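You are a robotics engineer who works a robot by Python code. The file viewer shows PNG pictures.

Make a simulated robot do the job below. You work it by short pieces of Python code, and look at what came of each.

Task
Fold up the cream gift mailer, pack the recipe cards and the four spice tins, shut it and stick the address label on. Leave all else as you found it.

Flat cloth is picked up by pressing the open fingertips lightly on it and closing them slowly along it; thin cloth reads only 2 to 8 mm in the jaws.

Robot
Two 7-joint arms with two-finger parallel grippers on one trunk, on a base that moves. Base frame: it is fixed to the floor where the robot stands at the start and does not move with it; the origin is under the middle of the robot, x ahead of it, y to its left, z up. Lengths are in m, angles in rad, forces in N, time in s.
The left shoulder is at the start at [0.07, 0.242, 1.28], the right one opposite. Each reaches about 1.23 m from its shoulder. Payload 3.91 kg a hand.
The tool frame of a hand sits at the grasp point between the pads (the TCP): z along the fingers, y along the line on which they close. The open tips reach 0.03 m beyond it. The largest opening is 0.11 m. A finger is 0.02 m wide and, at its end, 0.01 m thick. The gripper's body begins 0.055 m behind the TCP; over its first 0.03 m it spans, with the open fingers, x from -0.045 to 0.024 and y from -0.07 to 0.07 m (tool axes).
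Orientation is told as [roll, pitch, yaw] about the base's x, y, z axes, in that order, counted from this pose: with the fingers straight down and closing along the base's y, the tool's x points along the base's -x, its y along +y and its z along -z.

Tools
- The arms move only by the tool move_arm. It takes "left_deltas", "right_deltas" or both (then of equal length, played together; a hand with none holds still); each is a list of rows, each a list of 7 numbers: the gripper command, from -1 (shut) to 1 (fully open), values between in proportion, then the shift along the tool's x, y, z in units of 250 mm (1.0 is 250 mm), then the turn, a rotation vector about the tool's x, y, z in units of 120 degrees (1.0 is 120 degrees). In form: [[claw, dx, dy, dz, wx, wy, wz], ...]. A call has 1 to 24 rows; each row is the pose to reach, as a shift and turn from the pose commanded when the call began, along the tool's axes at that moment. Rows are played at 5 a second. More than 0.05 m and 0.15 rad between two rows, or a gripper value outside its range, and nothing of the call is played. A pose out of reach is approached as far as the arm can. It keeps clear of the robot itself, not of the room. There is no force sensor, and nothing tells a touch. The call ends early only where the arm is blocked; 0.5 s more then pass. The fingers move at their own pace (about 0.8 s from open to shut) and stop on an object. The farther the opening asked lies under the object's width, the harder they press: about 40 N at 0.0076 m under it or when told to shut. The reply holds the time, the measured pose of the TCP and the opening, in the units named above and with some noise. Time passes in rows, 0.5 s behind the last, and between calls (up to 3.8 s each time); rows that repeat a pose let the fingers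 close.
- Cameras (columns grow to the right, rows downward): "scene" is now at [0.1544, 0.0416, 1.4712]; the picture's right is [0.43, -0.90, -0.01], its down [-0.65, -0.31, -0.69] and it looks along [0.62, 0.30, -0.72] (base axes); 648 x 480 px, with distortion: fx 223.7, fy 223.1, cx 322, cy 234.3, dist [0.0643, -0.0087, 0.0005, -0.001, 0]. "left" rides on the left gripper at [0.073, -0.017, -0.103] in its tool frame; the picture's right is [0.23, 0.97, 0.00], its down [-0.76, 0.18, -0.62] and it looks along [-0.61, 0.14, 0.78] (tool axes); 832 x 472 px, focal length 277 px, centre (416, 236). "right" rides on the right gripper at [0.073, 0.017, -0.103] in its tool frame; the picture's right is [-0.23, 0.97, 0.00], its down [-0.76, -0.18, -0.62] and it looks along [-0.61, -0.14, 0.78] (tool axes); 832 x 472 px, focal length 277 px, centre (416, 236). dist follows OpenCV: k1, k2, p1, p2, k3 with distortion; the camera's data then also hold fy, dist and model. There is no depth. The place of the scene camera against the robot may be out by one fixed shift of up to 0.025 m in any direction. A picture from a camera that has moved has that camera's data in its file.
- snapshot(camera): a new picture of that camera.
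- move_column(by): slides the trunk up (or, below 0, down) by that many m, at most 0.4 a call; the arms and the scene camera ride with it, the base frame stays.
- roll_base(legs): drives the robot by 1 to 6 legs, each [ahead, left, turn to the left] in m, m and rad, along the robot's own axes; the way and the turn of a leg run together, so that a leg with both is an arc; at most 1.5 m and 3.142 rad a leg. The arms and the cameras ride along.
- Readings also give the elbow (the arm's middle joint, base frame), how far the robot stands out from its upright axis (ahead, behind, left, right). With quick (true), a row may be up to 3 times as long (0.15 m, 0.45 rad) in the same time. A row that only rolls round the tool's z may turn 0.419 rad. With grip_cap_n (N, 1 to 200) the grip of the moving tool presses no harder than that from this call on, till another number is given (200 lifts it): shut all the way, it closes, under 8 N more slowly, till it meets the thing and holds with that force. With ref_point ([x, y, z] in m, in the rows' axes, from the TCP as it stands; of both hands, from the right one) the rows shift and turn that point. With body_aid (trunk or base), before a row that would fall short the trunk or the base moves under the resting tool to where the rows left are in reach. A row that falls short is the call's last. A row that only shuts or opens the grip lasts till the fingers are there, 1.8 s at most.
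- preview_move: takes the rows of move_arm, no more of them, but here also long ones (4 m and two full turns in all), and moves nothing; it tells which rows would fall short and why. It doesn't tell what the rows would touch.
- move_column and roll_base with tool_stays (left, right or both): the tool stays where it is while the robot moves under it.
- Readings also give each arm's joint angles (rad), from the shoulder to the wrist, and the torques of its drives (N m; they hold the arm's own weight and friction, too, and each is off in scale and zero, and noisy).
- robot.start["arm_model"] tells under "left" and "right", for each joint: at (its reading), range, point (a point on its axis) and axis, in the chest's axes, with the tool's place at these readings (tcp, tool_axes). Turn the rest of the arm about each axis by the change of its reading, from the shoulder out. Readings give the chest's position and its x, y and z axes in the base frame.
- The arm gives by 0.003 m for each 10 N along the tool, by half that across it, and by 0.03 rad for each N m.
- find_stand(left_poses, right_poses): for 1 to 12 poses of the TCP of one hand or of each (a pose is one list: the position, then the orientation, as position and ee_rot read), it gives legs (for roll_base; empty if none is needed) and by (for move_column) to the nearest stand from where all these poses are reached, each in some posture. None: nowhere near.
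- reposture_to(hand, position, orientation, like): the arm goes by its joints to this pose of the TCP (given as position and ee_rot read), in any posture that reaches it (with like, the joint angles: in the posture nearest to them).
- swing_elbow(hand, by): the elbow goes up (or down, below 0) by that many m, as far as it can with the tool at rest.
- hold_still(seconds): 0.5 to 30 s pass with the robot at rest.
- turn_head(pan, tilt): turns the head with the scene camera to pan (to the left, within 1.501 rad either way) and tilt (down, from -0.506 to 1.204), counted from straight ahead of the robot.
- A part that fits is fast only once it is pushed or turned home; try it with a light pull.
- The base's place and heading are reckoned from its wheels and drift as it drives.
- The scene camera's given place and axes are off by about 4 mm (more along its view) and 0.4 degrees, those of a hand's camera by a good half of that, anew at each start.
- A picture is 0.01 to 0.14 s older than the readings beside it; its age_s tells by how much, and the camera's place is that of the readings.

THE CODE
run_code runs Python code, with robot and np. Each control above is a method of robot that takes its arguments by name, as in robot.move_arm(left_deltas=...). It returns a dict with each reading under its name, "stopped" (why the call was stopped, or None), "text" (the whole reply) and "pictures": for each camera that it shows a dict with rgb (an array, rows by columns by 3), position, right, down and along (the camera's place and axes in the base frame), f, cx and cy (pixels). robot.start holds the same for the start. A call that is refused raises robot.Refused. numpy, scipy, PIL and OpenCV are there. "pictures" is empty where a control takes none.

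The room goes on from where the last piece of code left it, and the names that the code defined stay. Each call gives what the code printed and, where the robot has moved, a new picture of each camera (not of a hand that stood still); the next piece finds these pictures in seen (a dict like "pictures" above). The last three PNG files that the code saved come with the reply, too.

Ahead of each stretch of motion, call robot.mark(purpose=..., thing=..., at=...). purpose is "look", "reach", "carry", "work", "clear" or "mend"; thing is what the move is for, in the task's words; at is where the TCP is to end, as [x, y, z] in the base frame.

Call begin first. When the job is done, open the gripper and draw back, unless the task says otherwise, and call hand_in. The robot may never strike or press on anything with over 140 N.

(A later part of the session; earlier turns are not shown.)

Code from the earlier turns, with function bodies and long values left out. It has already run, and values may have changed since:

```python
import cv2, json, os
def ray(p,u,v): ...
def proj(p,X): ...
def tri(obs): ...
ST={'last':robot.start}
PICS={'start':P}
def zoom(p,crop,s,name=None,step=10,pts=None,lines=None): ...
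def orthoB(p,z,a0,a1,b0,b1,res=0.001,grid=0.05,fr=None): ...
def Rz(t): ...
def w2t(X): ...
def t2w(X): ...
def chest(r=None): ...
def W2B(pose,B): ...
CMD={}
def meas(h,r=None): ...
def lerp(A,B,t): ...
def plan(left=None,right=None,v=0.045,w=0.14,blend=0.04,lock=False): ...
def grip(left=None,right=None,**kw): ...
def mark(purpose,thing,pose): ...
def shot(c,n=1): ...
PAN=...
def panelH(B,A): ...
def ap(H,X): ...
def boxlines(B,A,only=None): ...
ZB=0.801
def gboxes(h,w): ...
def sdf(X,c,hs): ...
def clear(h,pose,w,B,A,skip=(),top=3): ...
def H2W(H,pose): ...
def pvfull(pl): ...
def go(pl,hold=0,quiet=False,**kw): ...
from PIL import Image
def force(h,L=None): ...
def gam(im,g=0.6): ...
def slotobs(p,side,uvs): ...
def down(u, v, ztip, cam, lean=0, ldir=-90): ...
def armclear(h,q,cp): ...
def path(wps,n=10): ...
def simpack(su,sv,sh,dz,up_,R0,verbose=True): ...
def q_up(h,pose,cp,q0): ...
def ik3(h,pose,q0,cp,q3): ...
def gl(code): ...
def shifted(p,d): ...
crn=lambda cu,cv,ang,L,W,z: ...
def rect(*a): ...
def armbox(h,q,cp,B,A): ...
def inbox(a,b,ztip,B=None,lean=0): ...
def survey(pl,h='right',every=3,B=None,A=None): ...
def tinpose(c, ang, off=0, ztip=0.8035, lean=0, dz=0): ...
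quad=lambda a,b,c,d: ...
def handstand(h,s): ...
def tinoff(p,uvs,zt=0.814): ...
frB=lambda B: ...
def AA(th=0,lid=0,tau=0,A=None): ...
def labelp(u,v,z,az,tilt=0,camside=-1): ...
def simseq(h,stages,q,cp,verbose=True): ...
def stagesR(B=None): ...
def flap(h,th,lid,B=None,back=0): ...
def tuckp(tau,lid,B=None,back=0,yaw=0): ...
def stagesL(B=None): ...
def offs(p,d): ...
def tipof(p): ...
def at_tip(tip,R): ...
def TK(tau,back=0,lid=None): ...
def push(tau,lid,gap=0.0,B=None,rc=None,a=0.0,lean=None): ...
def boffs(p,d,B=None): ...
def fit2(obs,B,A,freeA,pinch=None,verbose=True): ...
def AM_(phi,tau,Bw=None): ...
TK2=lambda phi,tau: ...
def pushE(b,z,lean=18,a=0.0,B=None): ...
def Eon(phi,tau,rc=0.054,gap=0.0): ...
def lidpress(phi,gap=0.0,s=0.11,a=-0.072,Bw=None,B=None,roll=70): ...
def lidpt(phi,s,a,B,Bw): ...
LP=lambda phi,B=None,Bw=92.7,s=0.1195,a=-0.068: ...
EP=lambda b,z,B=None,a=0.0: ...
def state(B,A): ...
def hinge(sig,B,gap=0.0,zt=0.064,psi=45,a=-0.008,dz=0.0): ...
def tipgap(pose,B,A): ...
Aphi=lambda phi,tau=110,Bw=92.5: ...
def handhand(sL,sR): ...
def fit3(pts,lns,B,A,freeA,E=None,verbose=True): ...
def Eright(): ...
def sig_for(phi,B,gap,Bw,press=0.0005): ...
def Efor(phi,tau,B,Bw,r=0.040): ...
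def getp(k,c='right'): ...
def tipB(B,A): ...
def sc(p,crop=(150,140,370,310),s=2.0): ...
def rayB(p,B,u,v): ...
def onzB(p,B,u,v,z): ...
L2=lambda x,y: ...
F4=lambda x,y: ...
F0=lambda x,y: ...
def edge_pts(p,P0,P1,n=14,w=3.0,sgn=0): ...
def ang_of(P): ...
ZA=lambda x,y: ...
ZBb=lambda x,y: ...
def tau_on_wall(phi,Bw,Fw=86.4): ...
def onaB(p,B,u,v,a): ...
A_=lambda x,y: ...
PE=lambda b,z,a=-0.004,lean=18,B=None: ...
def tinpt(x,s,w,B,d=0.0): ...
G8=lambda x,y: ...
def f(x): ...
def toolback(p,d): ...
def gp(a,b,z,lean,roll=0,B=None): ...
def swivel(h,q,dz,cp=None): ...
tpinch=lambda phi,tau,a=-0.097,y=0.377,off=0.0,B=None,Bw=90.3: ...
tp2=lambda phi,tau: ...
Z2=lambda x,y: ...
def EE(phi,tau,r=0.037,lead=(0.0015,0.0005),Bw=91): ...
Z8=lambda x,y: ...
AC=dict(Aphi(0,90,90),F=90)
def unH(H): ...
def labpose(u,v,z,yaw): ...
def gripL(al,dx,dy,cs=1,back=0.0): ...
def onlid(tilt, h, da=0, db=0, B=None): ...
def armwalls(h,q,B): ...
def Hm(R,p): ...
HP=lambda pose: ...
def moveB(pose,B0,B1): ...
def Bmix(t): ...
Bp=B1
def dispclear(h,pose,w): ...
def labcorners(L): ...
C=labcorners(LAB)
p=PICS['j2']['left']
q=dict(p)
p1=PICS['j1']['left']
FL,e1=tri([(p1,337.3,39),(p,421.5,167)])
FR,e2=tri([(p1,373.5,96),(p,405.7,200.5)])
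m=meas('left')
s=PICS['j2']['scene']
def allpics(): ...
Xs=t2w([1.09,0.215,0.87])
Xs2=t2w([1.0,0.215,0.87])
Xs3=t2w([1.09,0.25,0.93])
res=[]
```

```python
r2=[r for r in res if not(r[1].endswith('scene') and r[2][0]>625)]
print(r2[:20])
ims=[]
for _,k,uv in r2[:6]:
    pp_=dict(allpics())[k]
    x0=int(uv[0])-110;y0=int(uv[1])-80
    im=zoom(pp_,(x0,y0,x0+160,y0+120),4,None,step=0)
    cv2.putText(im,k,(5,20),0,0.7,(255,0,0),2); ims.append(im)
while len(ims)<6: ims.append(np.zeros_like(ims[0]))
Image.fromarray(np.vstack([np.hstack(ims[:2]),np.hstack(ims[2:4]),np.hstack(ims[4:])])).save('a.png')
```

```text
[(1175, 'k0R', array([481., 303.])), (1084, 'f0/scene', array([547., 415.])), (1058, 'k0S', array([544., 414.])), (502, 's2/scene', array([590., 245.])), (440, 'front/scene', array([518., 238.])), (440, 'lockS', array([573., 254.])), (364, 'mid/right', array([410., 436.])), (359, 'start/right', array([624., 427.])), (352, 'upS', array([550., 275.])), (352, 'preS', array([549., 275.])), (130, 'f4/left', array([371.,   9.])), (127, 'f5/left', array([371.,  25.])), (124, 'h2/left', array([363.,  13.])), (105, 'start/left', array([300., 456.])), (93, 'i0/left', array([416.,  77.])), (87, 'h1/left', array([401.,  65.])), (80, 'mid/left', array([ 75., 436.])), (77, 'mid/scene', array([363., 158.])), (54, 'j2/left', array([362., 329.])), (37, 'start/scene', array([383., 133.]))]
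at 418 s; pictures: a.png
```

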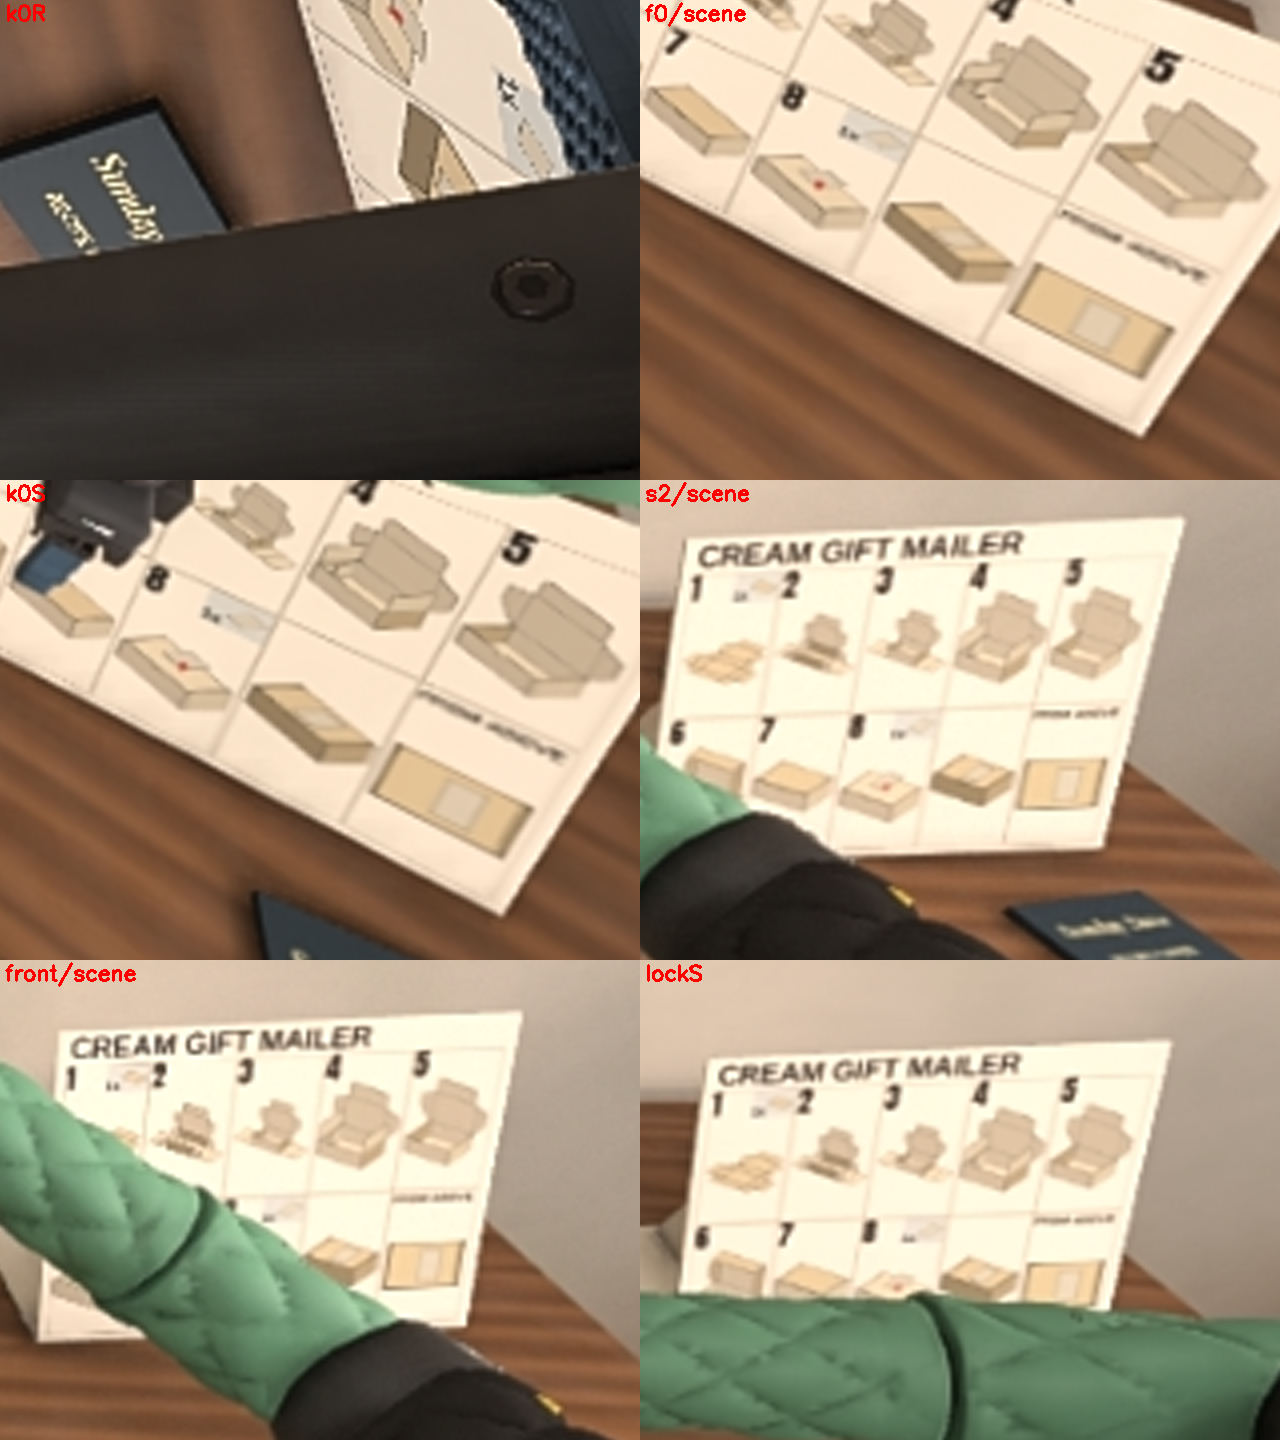

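```python
pf=PICS['f0']['scene']
zoom(pf,(520,380,600,445),14,'a.png',step=10)
pk=PICS['k0S']
zoom(pk,(515,380,595,445),14,'b.png',step=10)
ps2=PICS['s2']['scene']
zoom(ps2,(545,215,610,260),16,'c.png',step=10)
```

```text
at 418 s; pictures: a.png, b.png, c.png
```

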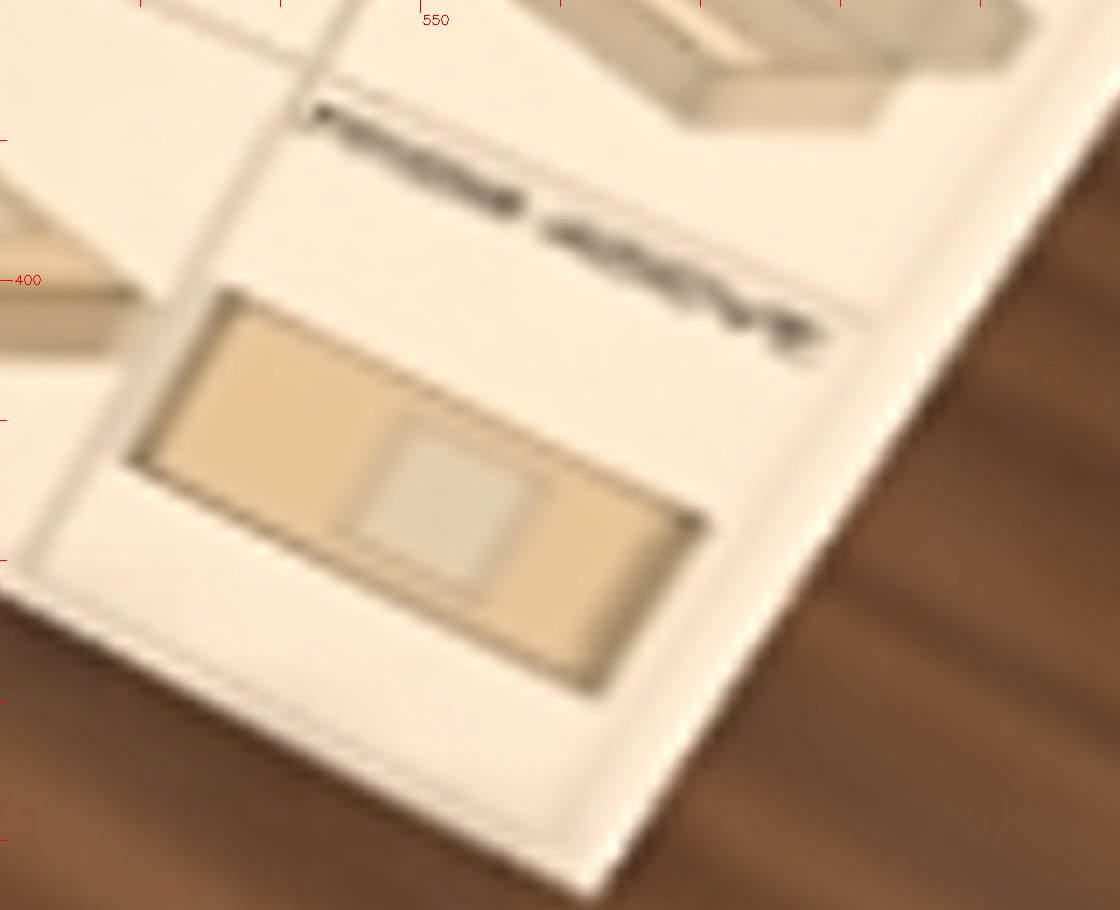

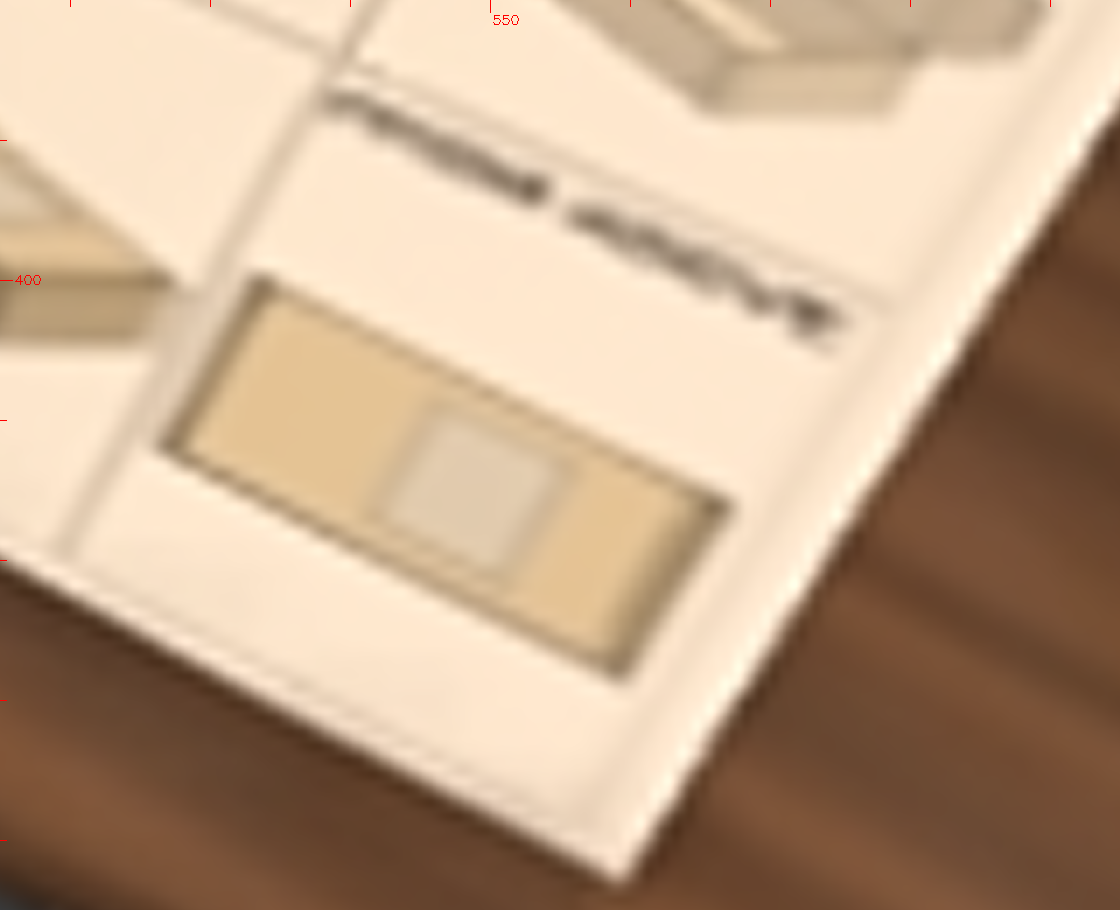

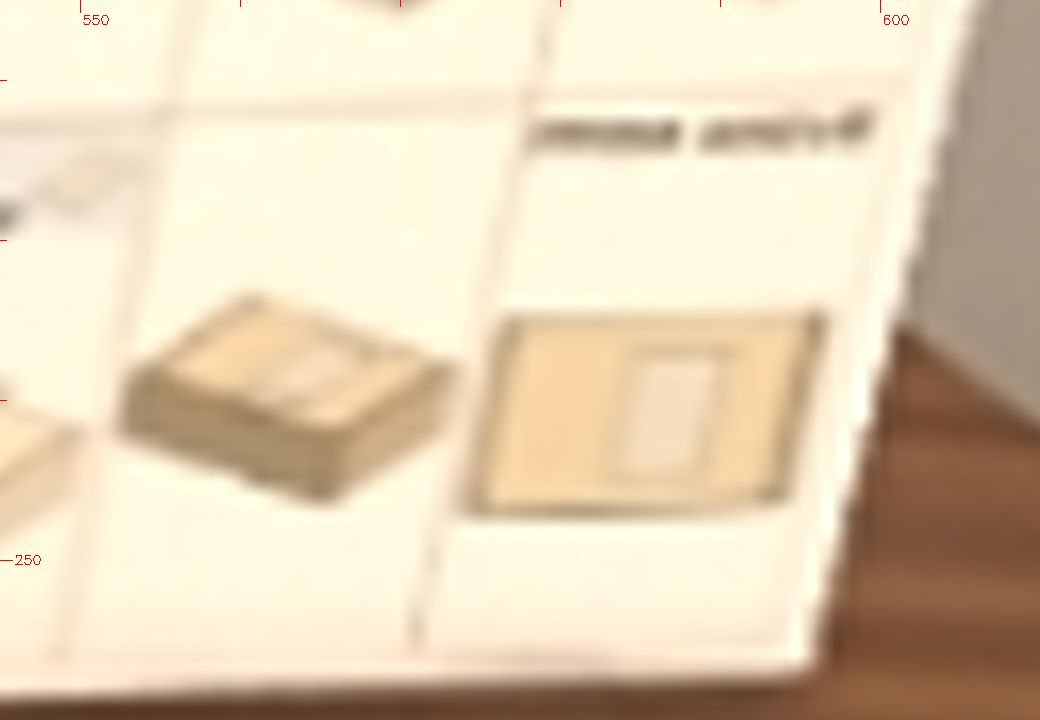

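```python
def und(p_,uv):
    o,d=ray(p_,*uv); return np.array([d@p_['right'],d@p_['down']])/(d@p_['along'])
for p_,o,s_,bx,lb in((pf,(520,380),14,[(225,287),(710,518),(597,697),(128,462)],[(408,417),(548,485),(480,600),(342,530)]),
                     (pk,(515,380),14,[(256,272),(736,503),(624,683),(158,447)],[(438,402),(575,468),(508,586),(372,516)]),
                     (ps2,(545,215),16,[(505,318),(828,313),(788,502),(468,515)],[(630,346),(732,345),(708,480),(613,482)])):
    b_=np.float32([und(p_,np.array(x)/s_+o) for x in bx]); l_=np.float32([und(p_,np.array(x)/s_+o) for x in lb])
    Hh=cv2.getPerspectiveTransform(b_,np.float32([[-130,84],[130,84],[130,-84],[-130,-84]]))
    L_=cv2.perspectiveTransform(l_[None],Hh)[0]; print(np.round(L_),L_.mean(0))
# refit box from the current right picture
PICS['j2']['right']=shot('right',3)
pr=PICS['j2']['right']
print(Bp,AC)
zoom(pr,(0,0,832,472),1.6,'a.png',step=20,lines=boxlines(Bp,AC))
```

```text
[[-18.  53.]
 [ 57.  52.]
 [ 58. -56.]
 [-18. -55.]] [19.6847 -1.3493]
[[-18.  53.]
 [ 56.  53.]
 [ 58. -56.]
 [-17. -55.]] [19.855  -1.0659]
[[-27.  58.]
 [ 56.  57.]
 [ 59. -61.]
 [-19. -60.]] [16.9182 -1.4079]
(0.205, 0.165, 9.0, 0, 0, 0) {'F': 90, 'B': 90, 'eFR': 90, 'eFL': 90, 'eBR': 90, 'eBL': 90, 'lid': 90, 'oL': np.float64(90.19079171897867), 'sL': 90.0, 'iL': 90.0, 'oR': np.float64(89.35424932827989), 'sR': 90.0, 'iR': 90.0, 'dL': np.float64(90.16417485841706), 'dR': np.float64(89.05210772099717), 'tuck': 90}
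at 418 s; pictures: a.png
```

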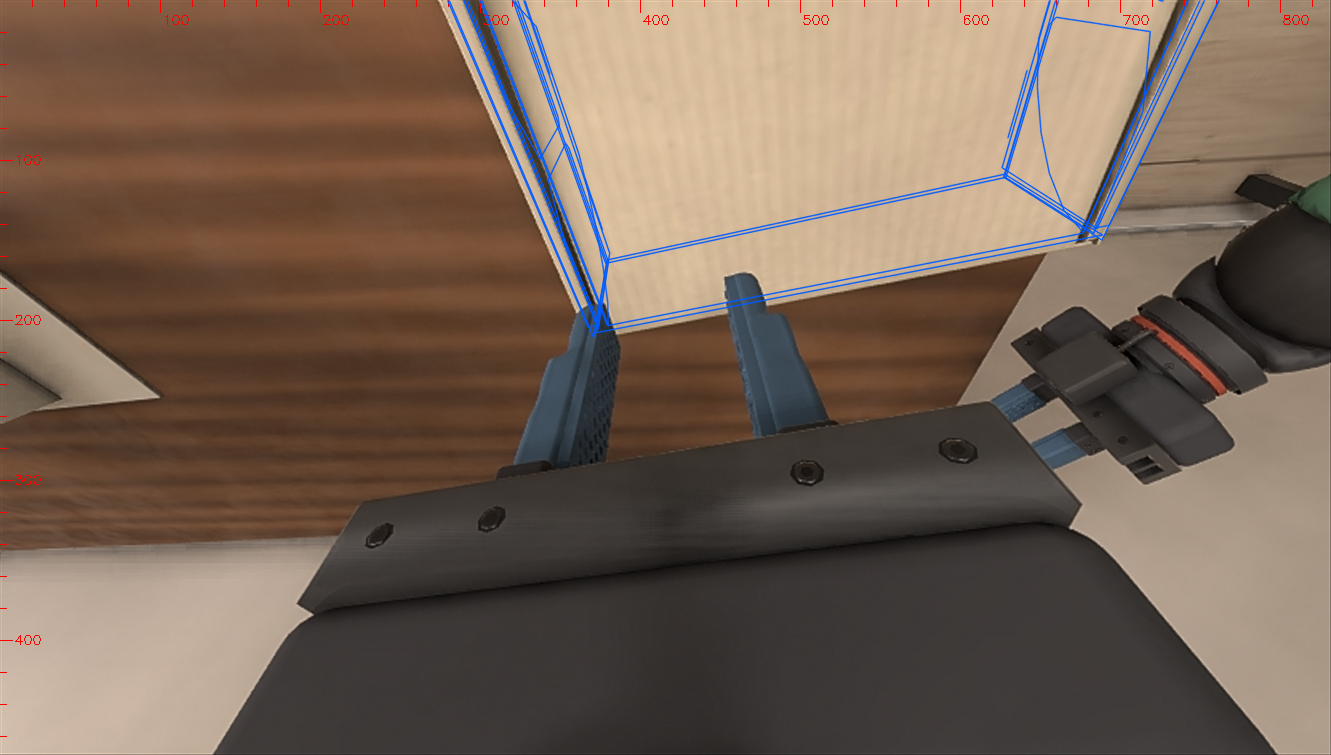

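```python
im=orthoB(pr,0.0815,-0.16,0.16,-0.04,0.12,0.0003,0.02,fr=frB(Bp))
Image.fromarray(im).save('a.png')
s=PICS['j2']['scene']
im=orthoB(s,0.0815,-0.16,0.16,-0.12,0.12,0.0003,0.02,fr=frB(Bp))
Image.fromarray(im).save('b.png')
for n in('lid','sL','sR','B'): print(n,np.round([W2B((x,np.eye(3)),Bp)[0] for x in ap(panelH(Bp,AC)[n],PAN[n][3])],4))
```

```text
lid [[-0.1178  0.0792  0.0802]
 [ 0.1178  0.0792  0.0802]
 [ 0.1178 -0.0802  0.0802]
 [-0.1178 -0.0802  0.0802]]
sL [[-0.1264 -0.0762  0.0822]
 [-0.12   -0.0762  0.0821]
 [-0.12    0.0762  0.0821]
 [-0.1264  0.0762  0.0822]]
sR [[ 0.1276 -0.0762  0.0822]
 [ 0.1212 -0.0762  0.0822]
 [ 0.1212  0.0762  0.0822]
 [ 0.1276  0.0762  0.0822]]
B [[-0.1247  0.0812  0.002 ]
 [ 0.1247  0.0812  0.002 ]
 [ 0.1247  0.0812  0.0822]
 [-0.1247  0.0812  0.0822]]
at 418 s; pictures: a.png, b.png
```

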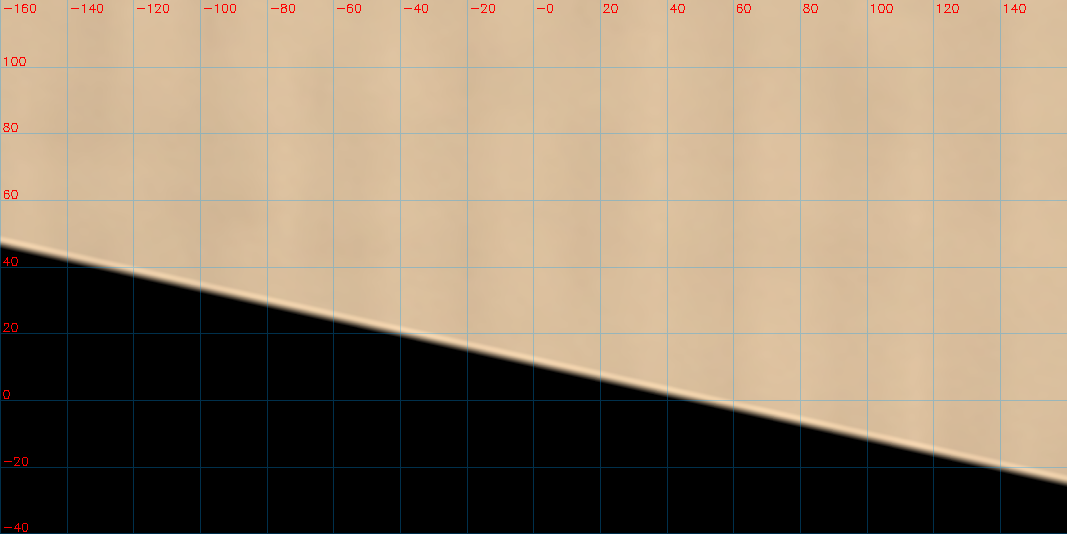

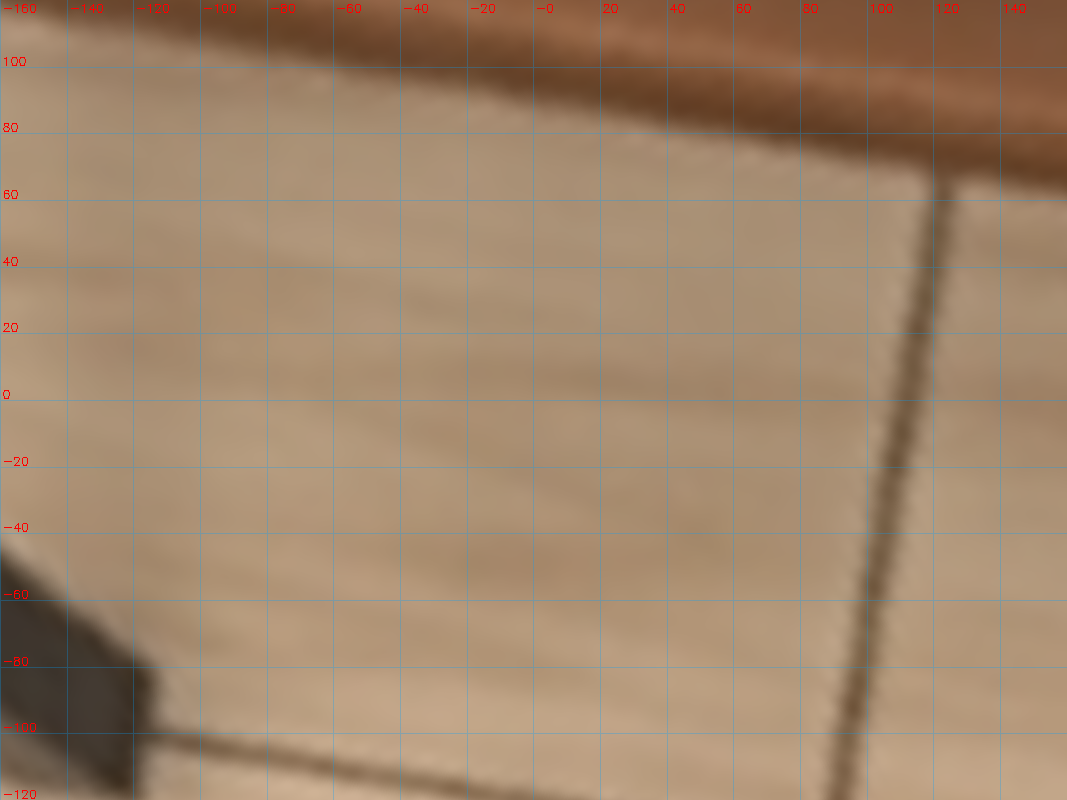

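```python
im=orthoB(pr,ZB+0.0825,-0.16,0.16,-0.04,0.12,0.0003,0.02,fr=frB(Bp))
Image.fromarray(im).save('a.png')
im=orthoB(s,ZB+0.0825,-0.16,0.16,-0.12,0.12,0.0003,0.02,fr=frB(Bp))
Image.fromarray(im).save('b.png')
```

```text
at 418 s; pictures: a.png, b.png
```

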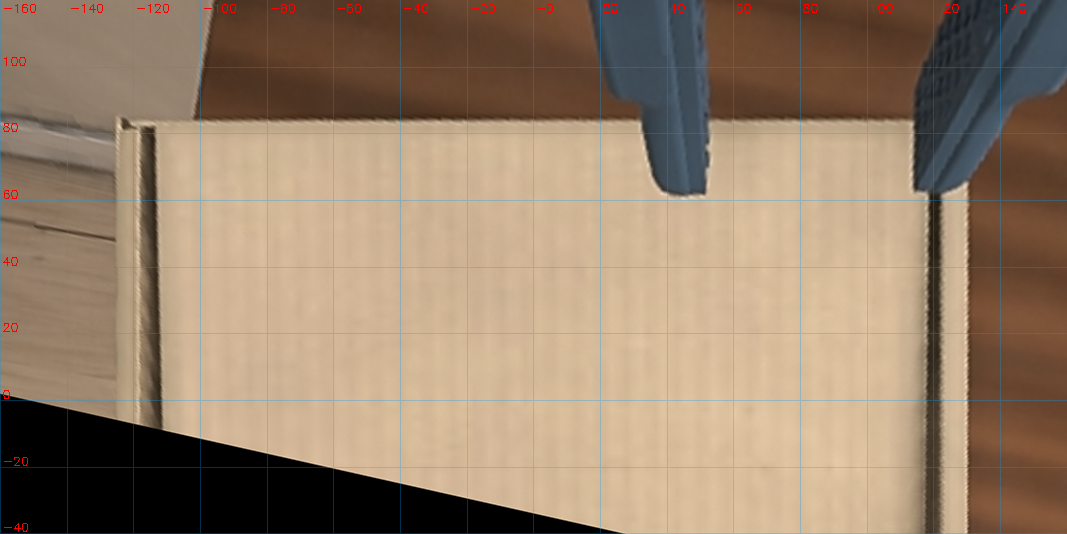

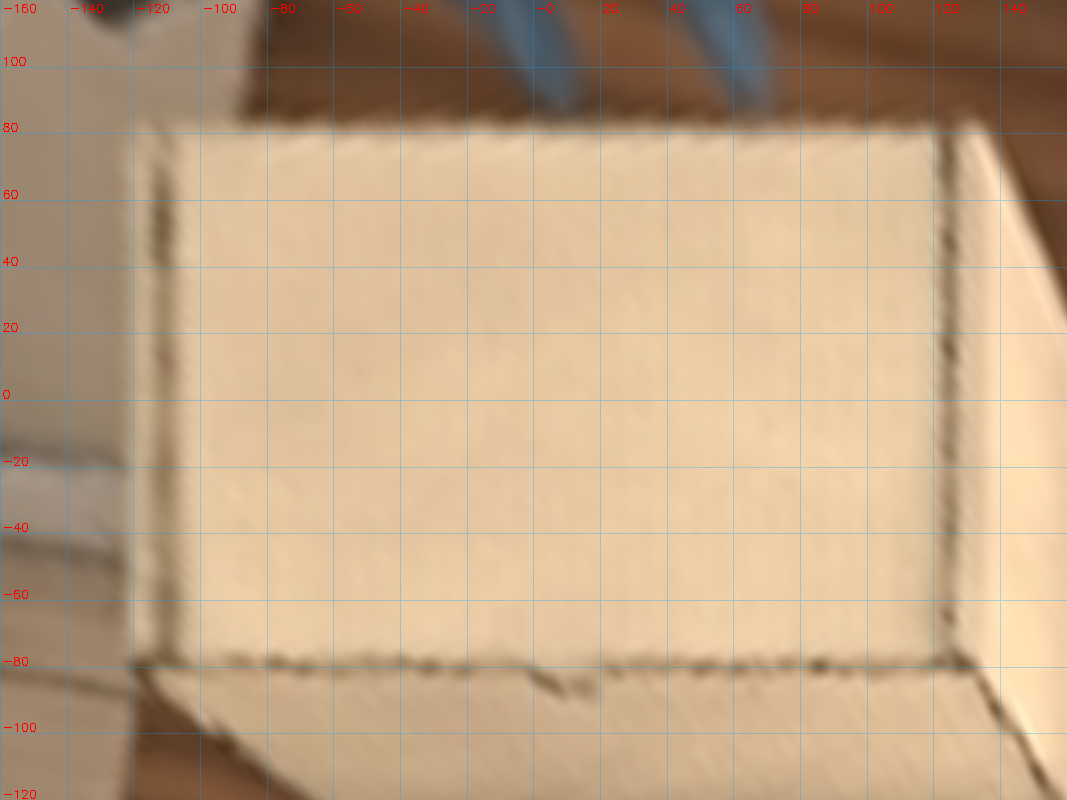

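```python
d_=Rz(np.radians(9))@np.array([0.003,0.0017,0]); Bp=(Bp[0]+d_[0],Bp[1]+d_[1],9.0,0,0,0); print(Bp)
LW=0.076; LL=0.115
LAB=labpose(0.111,0.4545+LL/2,0.8757,0.3)
gL_=gripL(50,0.0135,0.0135)
GL=H2W(HP(LAB),gL_)
print(w2t(GL[0]),w2t(CMD['left'][0]),dispclear('left',GL,0.03),dispclear('left',GL,0.002),clear('left',GL,0.03,Bp,AC))
GLc=offs(GL,[0,0,0.0006])
mark('reach','address label',GLc)
pl=plan(left=[(GLc[0],GLc[1],0.02)],v=0.022)
print(len(pl['left']))
go(pl)
print(force('left'))
PICS['j3']={'left':shot('left',2)}
p=PICS['j3']['left']; zoom(p,(330,40,530,280),4.5,'a.png',step=10,pts=labcorners(LAB))
```

```text
(np.float64(0.20769712643121702), np.float64(0.16714837357413243), 9.0, 0, 0, 0)
[0.0676 0.4448 0.8757] [0.0349 0.4059 0.874 ] (12, 'tip-') (8, 'tip-') [(14, 'table', 'body'), (86, 'oL', 'wrist'), (89, 'B', 'wrist')]
4
left tcp(table) [0.0657 0.4451 0.8753] err mm [-1.9  0.3 -1. ] deg [-0.2  0.1 -0.1] grip 0.0207 q [ 1.25  0.58 -1.64  1.02  0.24  0.81 -0.49] tau [54.98, 7.33, 23.06, 4.96, 1.44, 0.63, -0.52] elbow [ 0.01 -0.18  1.06]
right tcp(table) [0.2747 0.2039 0.9795] err mm [-0.1  0.1 -1.4] deg [ 0.2 -0.1  0.5] grip 0.0403 q [ 1.88  0.27 -1.99  1.8  -1.44  1.21 -1.33] tau [49.19, 1.71, 17.7, -3.43, -0.2, -0.16, -0.22] elbow [0.73 0.31 1.36]
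clock 419.8 chest z 1.2065
[ 0.3 -0.2  2. ]
at 420 s; pictures: scene, left, a.png
```

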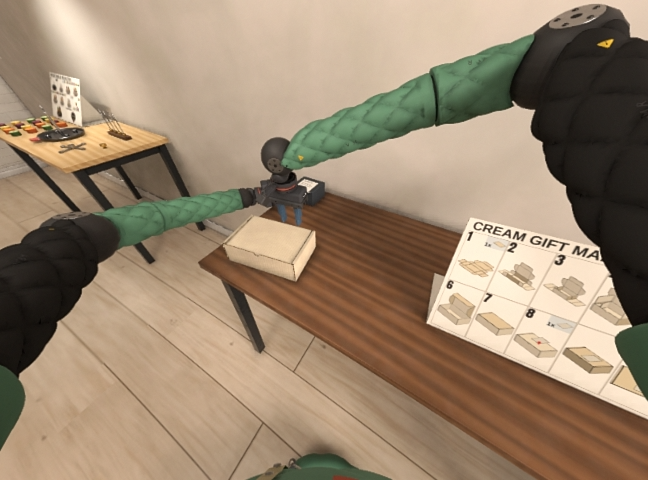

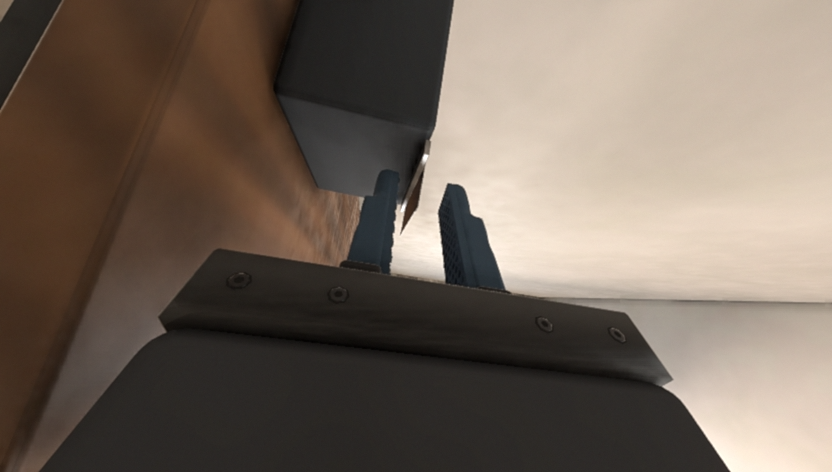

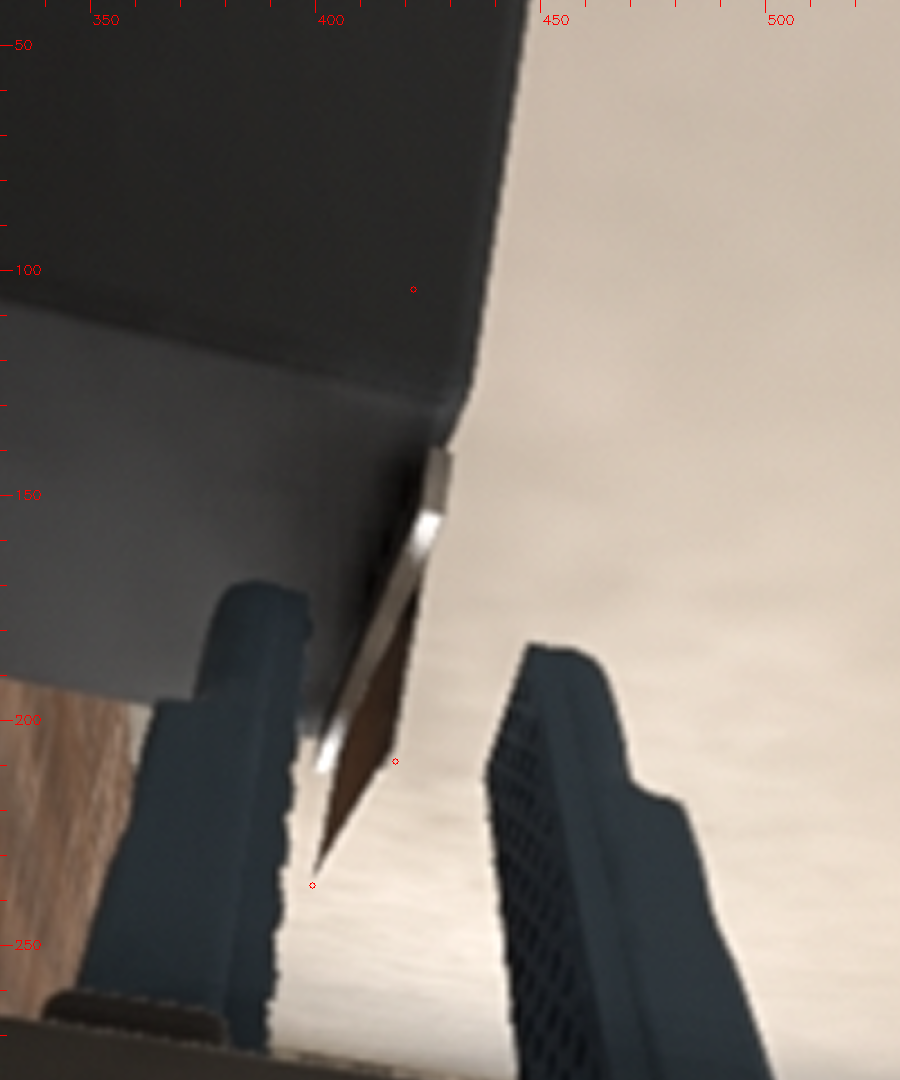

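```python
p2=PICS['j2']['left']; p3=PICS['j3']['left']
FL,e1=tri([(p1,337.3,39),(p2,421.5,167),(p3,416.7,207.8)]); FR,e2=tri([(p1,373.5,96),(p2,405.7,200.5),(p3,400,234.5)])
print(np.round(w2t(FL),4),np.round(e1,4),np.round(w2t(FR),4),np.round(e2,4),np.linalg.norm(FL-FR))
m=meas('left')
print('in tool',np.round((FL-m[0])@m[1],4),np.round((FR-m[0])@m[1],4))
```

```text
[0.075  0.4551 0.876 ] [0.0002 0.001  0.0009] [0.1511 0.4562 0.8763] [0.0012 0.0009 0.0008] 0.07607170364198029
in tool [-0.0008  0.0008  0.0138] [-0.0586  0.0013  0.0632]
at 420 s; pictures: none, as the robot has not moved
```

```python
r=grip(left=0.0)
print(force('left'))
PICS['j4']={'left':shot('left',2)}
p=PICS['j4']['left']; zoom(p,(330,40,530,280),4.5,'a.png',step=10)
```

```text
left tcp(table) [0.0663 0.4456 0.8773] err mm [-1.3  0.8  1. ] deg [-0.4 -0.1 -0.2] grip 0.0 q [ 1.25  0.59 -1.64  1.02  0.24  0.81 -0.49] tau [54.44, 7.44, 22.69, 5.42, 1.38, 0.51, -0.37] elbow [ 0.01 -0.17  1.06]
right tcp(table) [0.2747 0.2036 0.9797] err mm [-0.1 -0.2 -1.2] deg [ 0.2 -0.1  0.5] grip 0.0403 q [ 1.88  0.27 -1.99  1.8  -1.44  1.21 -1.32] tau [49.03, 0.34, 18.15, -3.35, -0.08, -0.02, -0.27] elbow [0.73 0.31 1.36]
clock 420.3 chest z 1.2066
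[-0.2  0.2  2.3]
at 420 s; pictures: scene, left, a.png
```

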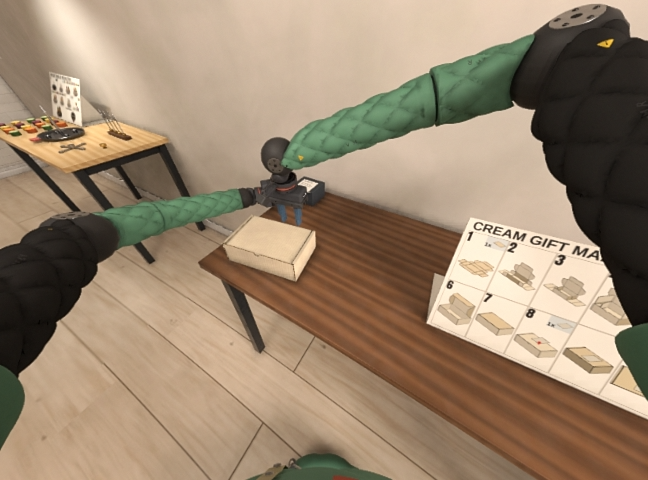

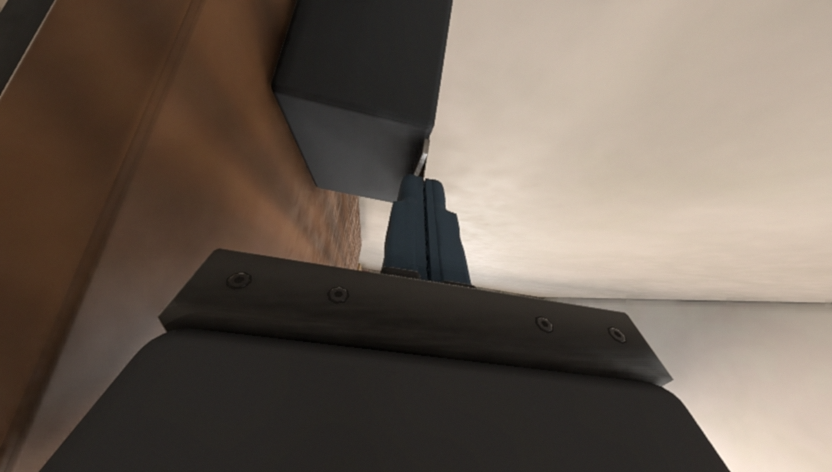

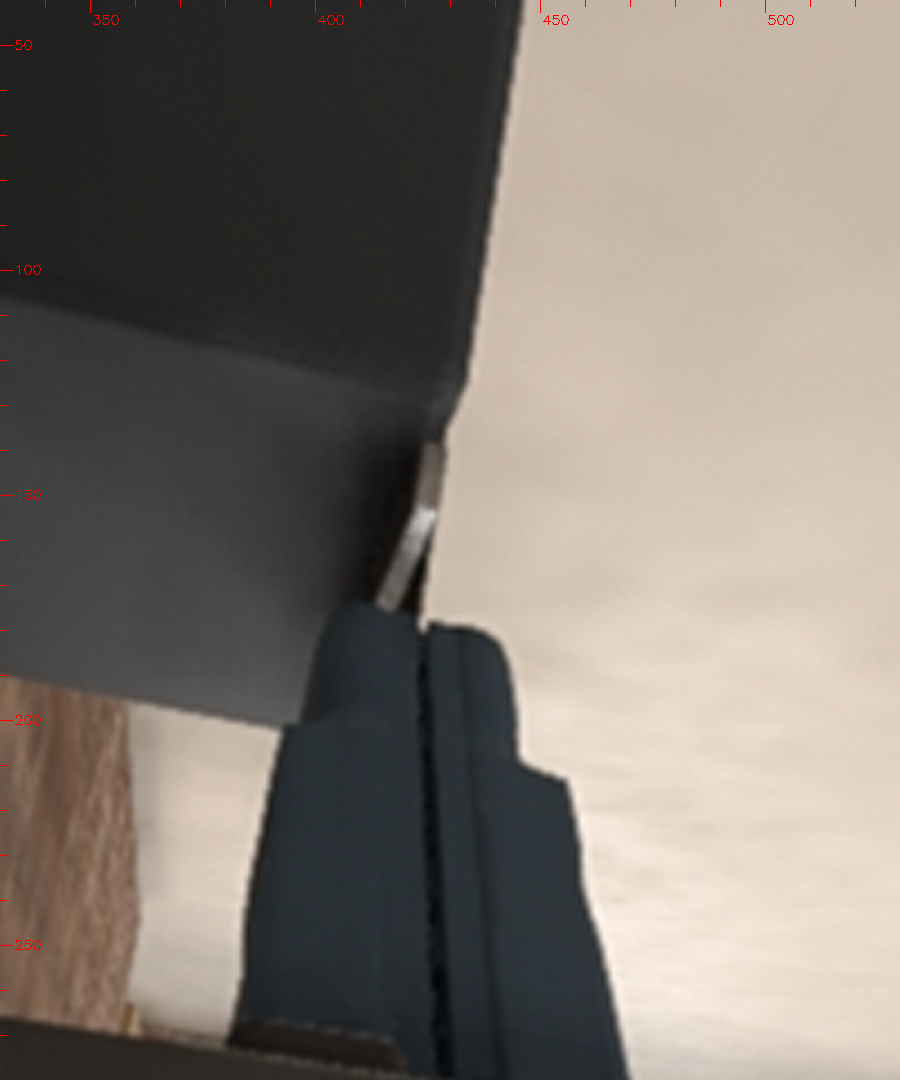

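```python
m=meas('left')
LAB=labpose(0.0748+LW/2-0.0008,0.4553+LL/2+0.0004,0.8767,0.7)
Hin=np.linalg.inv(HP(LAB))@HP(m)        # hand in label frame
gL_=(Hin[:3,3].copy(),Hin[:3,:3].copy()); print(np.round(gL_[0],4),np.round(gL_[1],3))
DA=0.020; DB=-0.002
def handon(tilt,h,da=None,db=None): return H2W(HP(onlid(tilt,h,DA if da is None else da,DB if db is None else db,Bp)),gL_)
c0=CMD['left']
W1=offs(c0,[0,-0.012,0.035]); W2=offs(c0,[0.012,-0.06,0.095]); W3=handon(4,0.080,db=0.05); W4=handon(8,0.065,db=-0.002); W5=handon(12,0.018)
for w in(W1,W2,W3,W4,W5,handon(12,0)): print(np.round(w2t(w[0]),3),clear('left',w,0.0,Bp,AC),handhand((w[0],w[1],0),(*CMD['right'],0.04)))
pl=plan(left=[W1,W2,W3,W4,W5],v=0.035,blend=0.03)
for r_ in pl['left']: print(np.round(w2t(r_[0]),3),clear('left',r_[:2],0.0,Bp,AC,top=2),dispclear('left',r_[:2],0),handhand(r_,(*CMD['right'],0.04)))
```

```text
[-0.0466 -0.0671  0.0006] [[-0.759 -0.001  0.651]
 [ 0.651  0.006  0.759]
 [-0.005  1.    -0.004]]
[0.068 0.433 0.911] [(49, 'table', 'body'), (78, 'oL', 'wrist'), (81, 'B', 'wrist')] 0.22
[0.08  0.385 0.971] [(59, 'oL', 'block'), (61, 'B', 'block'), (63, 'sL', 'block')] 0.168
[0.184 0.147 0.971] [(28, 'lid', 'body'), (30, 'iL', 'body'), (30, 'sL', 'body')] 0.037
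[0.192 0.097 0.964] [(31, 'F', 'body'), (31, 'lid', 'body'), (33, 'tuck', 'body')] 0.072
[0.192 0.099 0.926] [(18, 'F', 'body'), (18, 'oL', 'cam'), (19, 'lid', 'body')] 0.08
[0.192 0.099 0.908] [(6, 'lid', 'fin-'), (10, 'F', 'fin-'), (10, 'tuck', 'fin-')] 0.086
[0.068 0.438 0.896] [(34, 'table', 'body'), (82, 'oL', 'wrist')] (20, 'tip-') 0.229
[0.071 0.421 0.926] [(64, 'table', 'body'), (69, 'oL', 'wrist')] (54, 'tip-') 0.205
[0.076 0.399 0.953] [(59, 'oL', 'wrist'), (61, 'B', 'wrist')] (88, 'tip-') 0.182
[0.086 0.371 0.97 ] [(48, 'oL', 'block'), (50, 'B', 'block')] (119, 'tip-') 0.157
[0.099 0.34  0.971] [(38, 'B', 'block'), (38, 'oL', 'body')] (143, 'tip-') 0.132
[0.113 0.308 0.971] [(27, 'B', 'body'), (27, 'iL', 'body')] (169, 'tip-') 0.108
[0.127 0.276 0.971] [(26, 'B', 'body'), (26, 'iL', 'body')] (197, 'tip-') 0.091
[0.141 0.244 0.971] [(26, 'iL', 'body'), (26, 'oL', 'body')] (226, 'tip-') 0.08
[0.155 0.212 0.971] [(27, 'iL', 'body'), (27, 'oL', 'body')] (255, 'tip-') 0.06
[0.169 0.181 0.971] [(28, 'iL', 'body'), (28, 'lid', 'body')] (285, 'tip-') 0.043
[0.182 0.148 0.97 ] [(28, 'lid', 'body'), (29, 'iL', 'body')] (317, 'tip-') 0.038
[0.189 0.114 0.966] [(25, 'F', 'body'), (25, 'lid', 'body')] (349, 'tip-') 0.058
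[0.192 0.098 0.94 ] [(20, 'F', 'body'), (21, 'lid', 'body')] (361, 'tip+') 0.076
[0.192 0.099 0.926] [(18, 'F', 'body'), (18, 'oL', 'cam')] (358, 'tip+') 0.08
at 420 s; pictures: none, as the robot has not moved
```

```python
def labof(hand,g=None):
    g=g or gL_; Hl=HP(hand)@np.linalg.inv(HP(g)); return (Hl[:3,3],Hl[:3,:3])
def labright(hand,sR):
    L_=labof(hand); P_=np.array([[x*LW/2,y*LL/2,0] for x in np.linspace(-1,1,9) for y in np.linspace(-1,1,13)])@L_[1].T+L_[0]
    X=(P_-sR[0])@sR[1]; G=gboxes('right',sR[2]); return round(float(min(sdf(X,*G[g]).min() for g in G)),3)
W2=offs(c0,[0.008,-0.06,0.095]); W3=handon(4,0.080,da=-0.030,db=0.05); W4=handon(8,0.060,da=-0.022,db=-0.004); W5=handon(12,0.018)
pl=plan(left=[W1,W2,W3,W4,W5],v=0.035,blend=0.03)
sR=(*CMD['right'],0.04)
for r_ in pl['left']: print(np.round(w2t(r_[0]),3),clear('left',r_[:2],0.0,Bp,AC,top=2),handhand(r_,sR),labright(r_[:2],sR))
q=simseq('left',[('c',[r_[:2] for r_ in pl['left']])],np.array(ST['last']['left_joint angles']),chest()); print(armwalls('left',q,Bp))
print(pvfull(pl))
```

```text
[0.068 0.438 0.895] [(33, 'table', 'body'), (82, 'oL', 'wrist')] 0.23 0.262
[0.069 0.422 0.924] [(62, 'table', 'body'), (71, 'oL', 'wrist')] 0.208 0.241
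[0.073 0.402 0.95 ] [(62, 'oL', 'wrist'), (64, 'B', 'wrist')] 0.187 0.217
[0.078 0.376 0.968] [(53, 'oL', 'block'), (55, 'B', 'block')] 0.166 0.185
[0.085 0.344 0.971] [(40, 'oL', 'block'), (41, 'B', 'block')] 0.147 0.157
[0.093 0.312 0.971] [(30, 'oL', 'body'), (31, 'B', 'body')] 0.129 0.132
[0.101 0.28  0.971] [(26, 'B', 'body'), (26, 'iL', 'body')] 0.117 0.101
[0.109 0.248 0.971] [(26, 'oL', 'body'), (26, 'sL', 'body')] 0.112 0.072
[0.116 0.216 0.971] [(26, 'oL', 'body'), (26, 'sL', 'body')] 0.096 0.045
[0.124 0.183 0.971] [(27, 'iL', 'body'), (27, 'oL', 'body')] 0.086 0.03
[0.132 0.151 0.97 ] [(26, 'oL', 'body'), (26, 'sL', 'body')] 0.082 0.027
[0.141 0.12  0.966] [(23, 'iL', 'body'), (23, 'oL', 'body')] 0.083 0.026
[0.156 0.095 0.955] [(21, 'oL', 'body'), (22, 'F', 'body')] 0.094 0.021
[0.182 0.096 0.934] [(19, 'F', 'body'), (20, 'lid', 'body')] 0.084 0.033
[0.192 0.099 0.926] [(18, 'F', 'body'), (18, 'oL', 'cam')] 0.08 0.042
c        [ 1.14  1.24 -1.6   2.1   0.33  0.21 -0.59] err 0.000 margin J4 0.41 min|q6| 0.21 [-0.06 -0.51  1.11]
(0.09, 0.115)
every row is in reach
at 420 s; pictures: scene
```

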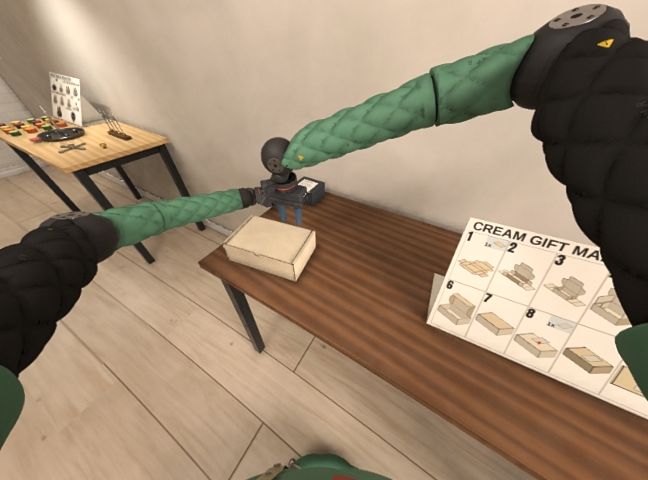

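```python
mark('carry','address label',handon(12,0))
R_=pl['left']
rows=[offs(c0,[0,-0.002,0.007]),R_[0][:2],lerp(R_[0][:2],R_[1][:2],0.5),R_[1][:2]]
go({'left':[(x[0],x[1],0.0) for x in rows]})
print(force('left'))
PICS['j5']={'left':shot('left',2),'scene':shot('scene',3),'right':shot('right',2)}
s=PICS['j5']['scene']; zoom(s,(230,140,350,230),9,'a.png',step=10,pts=labcorners(labof(meas('left'))))
p=PICS['j5']['left']; zoom(p,(250,0,550,280),3.5,'b.png',step=10,pts=labcorners(labof(meas('left'))))
```

```text
left tcp(table) [0.0678 0.4215 0.9236] err mm [-1.5 -0.8 -0.1] deg [-0.2 -0.  -0.1] grip 0.0 q [ 1.31  0.67 -1.66  1.17  0.25  0.74 -0.47] tau [54.43, 7.38, 25.09, 5.83, 1.26, 0.5, -0.29] elbow [-0.01 -0.2   1.09]
right tcp(table) [0.2748 0.2037 0.9797] err mm [-0.  -0.1 -1.2] deg [ 0.2 -0.1  0.5] grip 0.0403 q [ 1.88  0.27 -1.99  1.8  -1.44  1.21 -1.33] tau [48.81, 2.07, 16.25, -4.43, 0.03, 0.19, -0.55] elbow [0.73 0.31 1.35]
clock 421.6 chest z 1.2063
[-0.4  0.6  0.2]
at 422 s; pictures: scene, left, a.png, b.png
```

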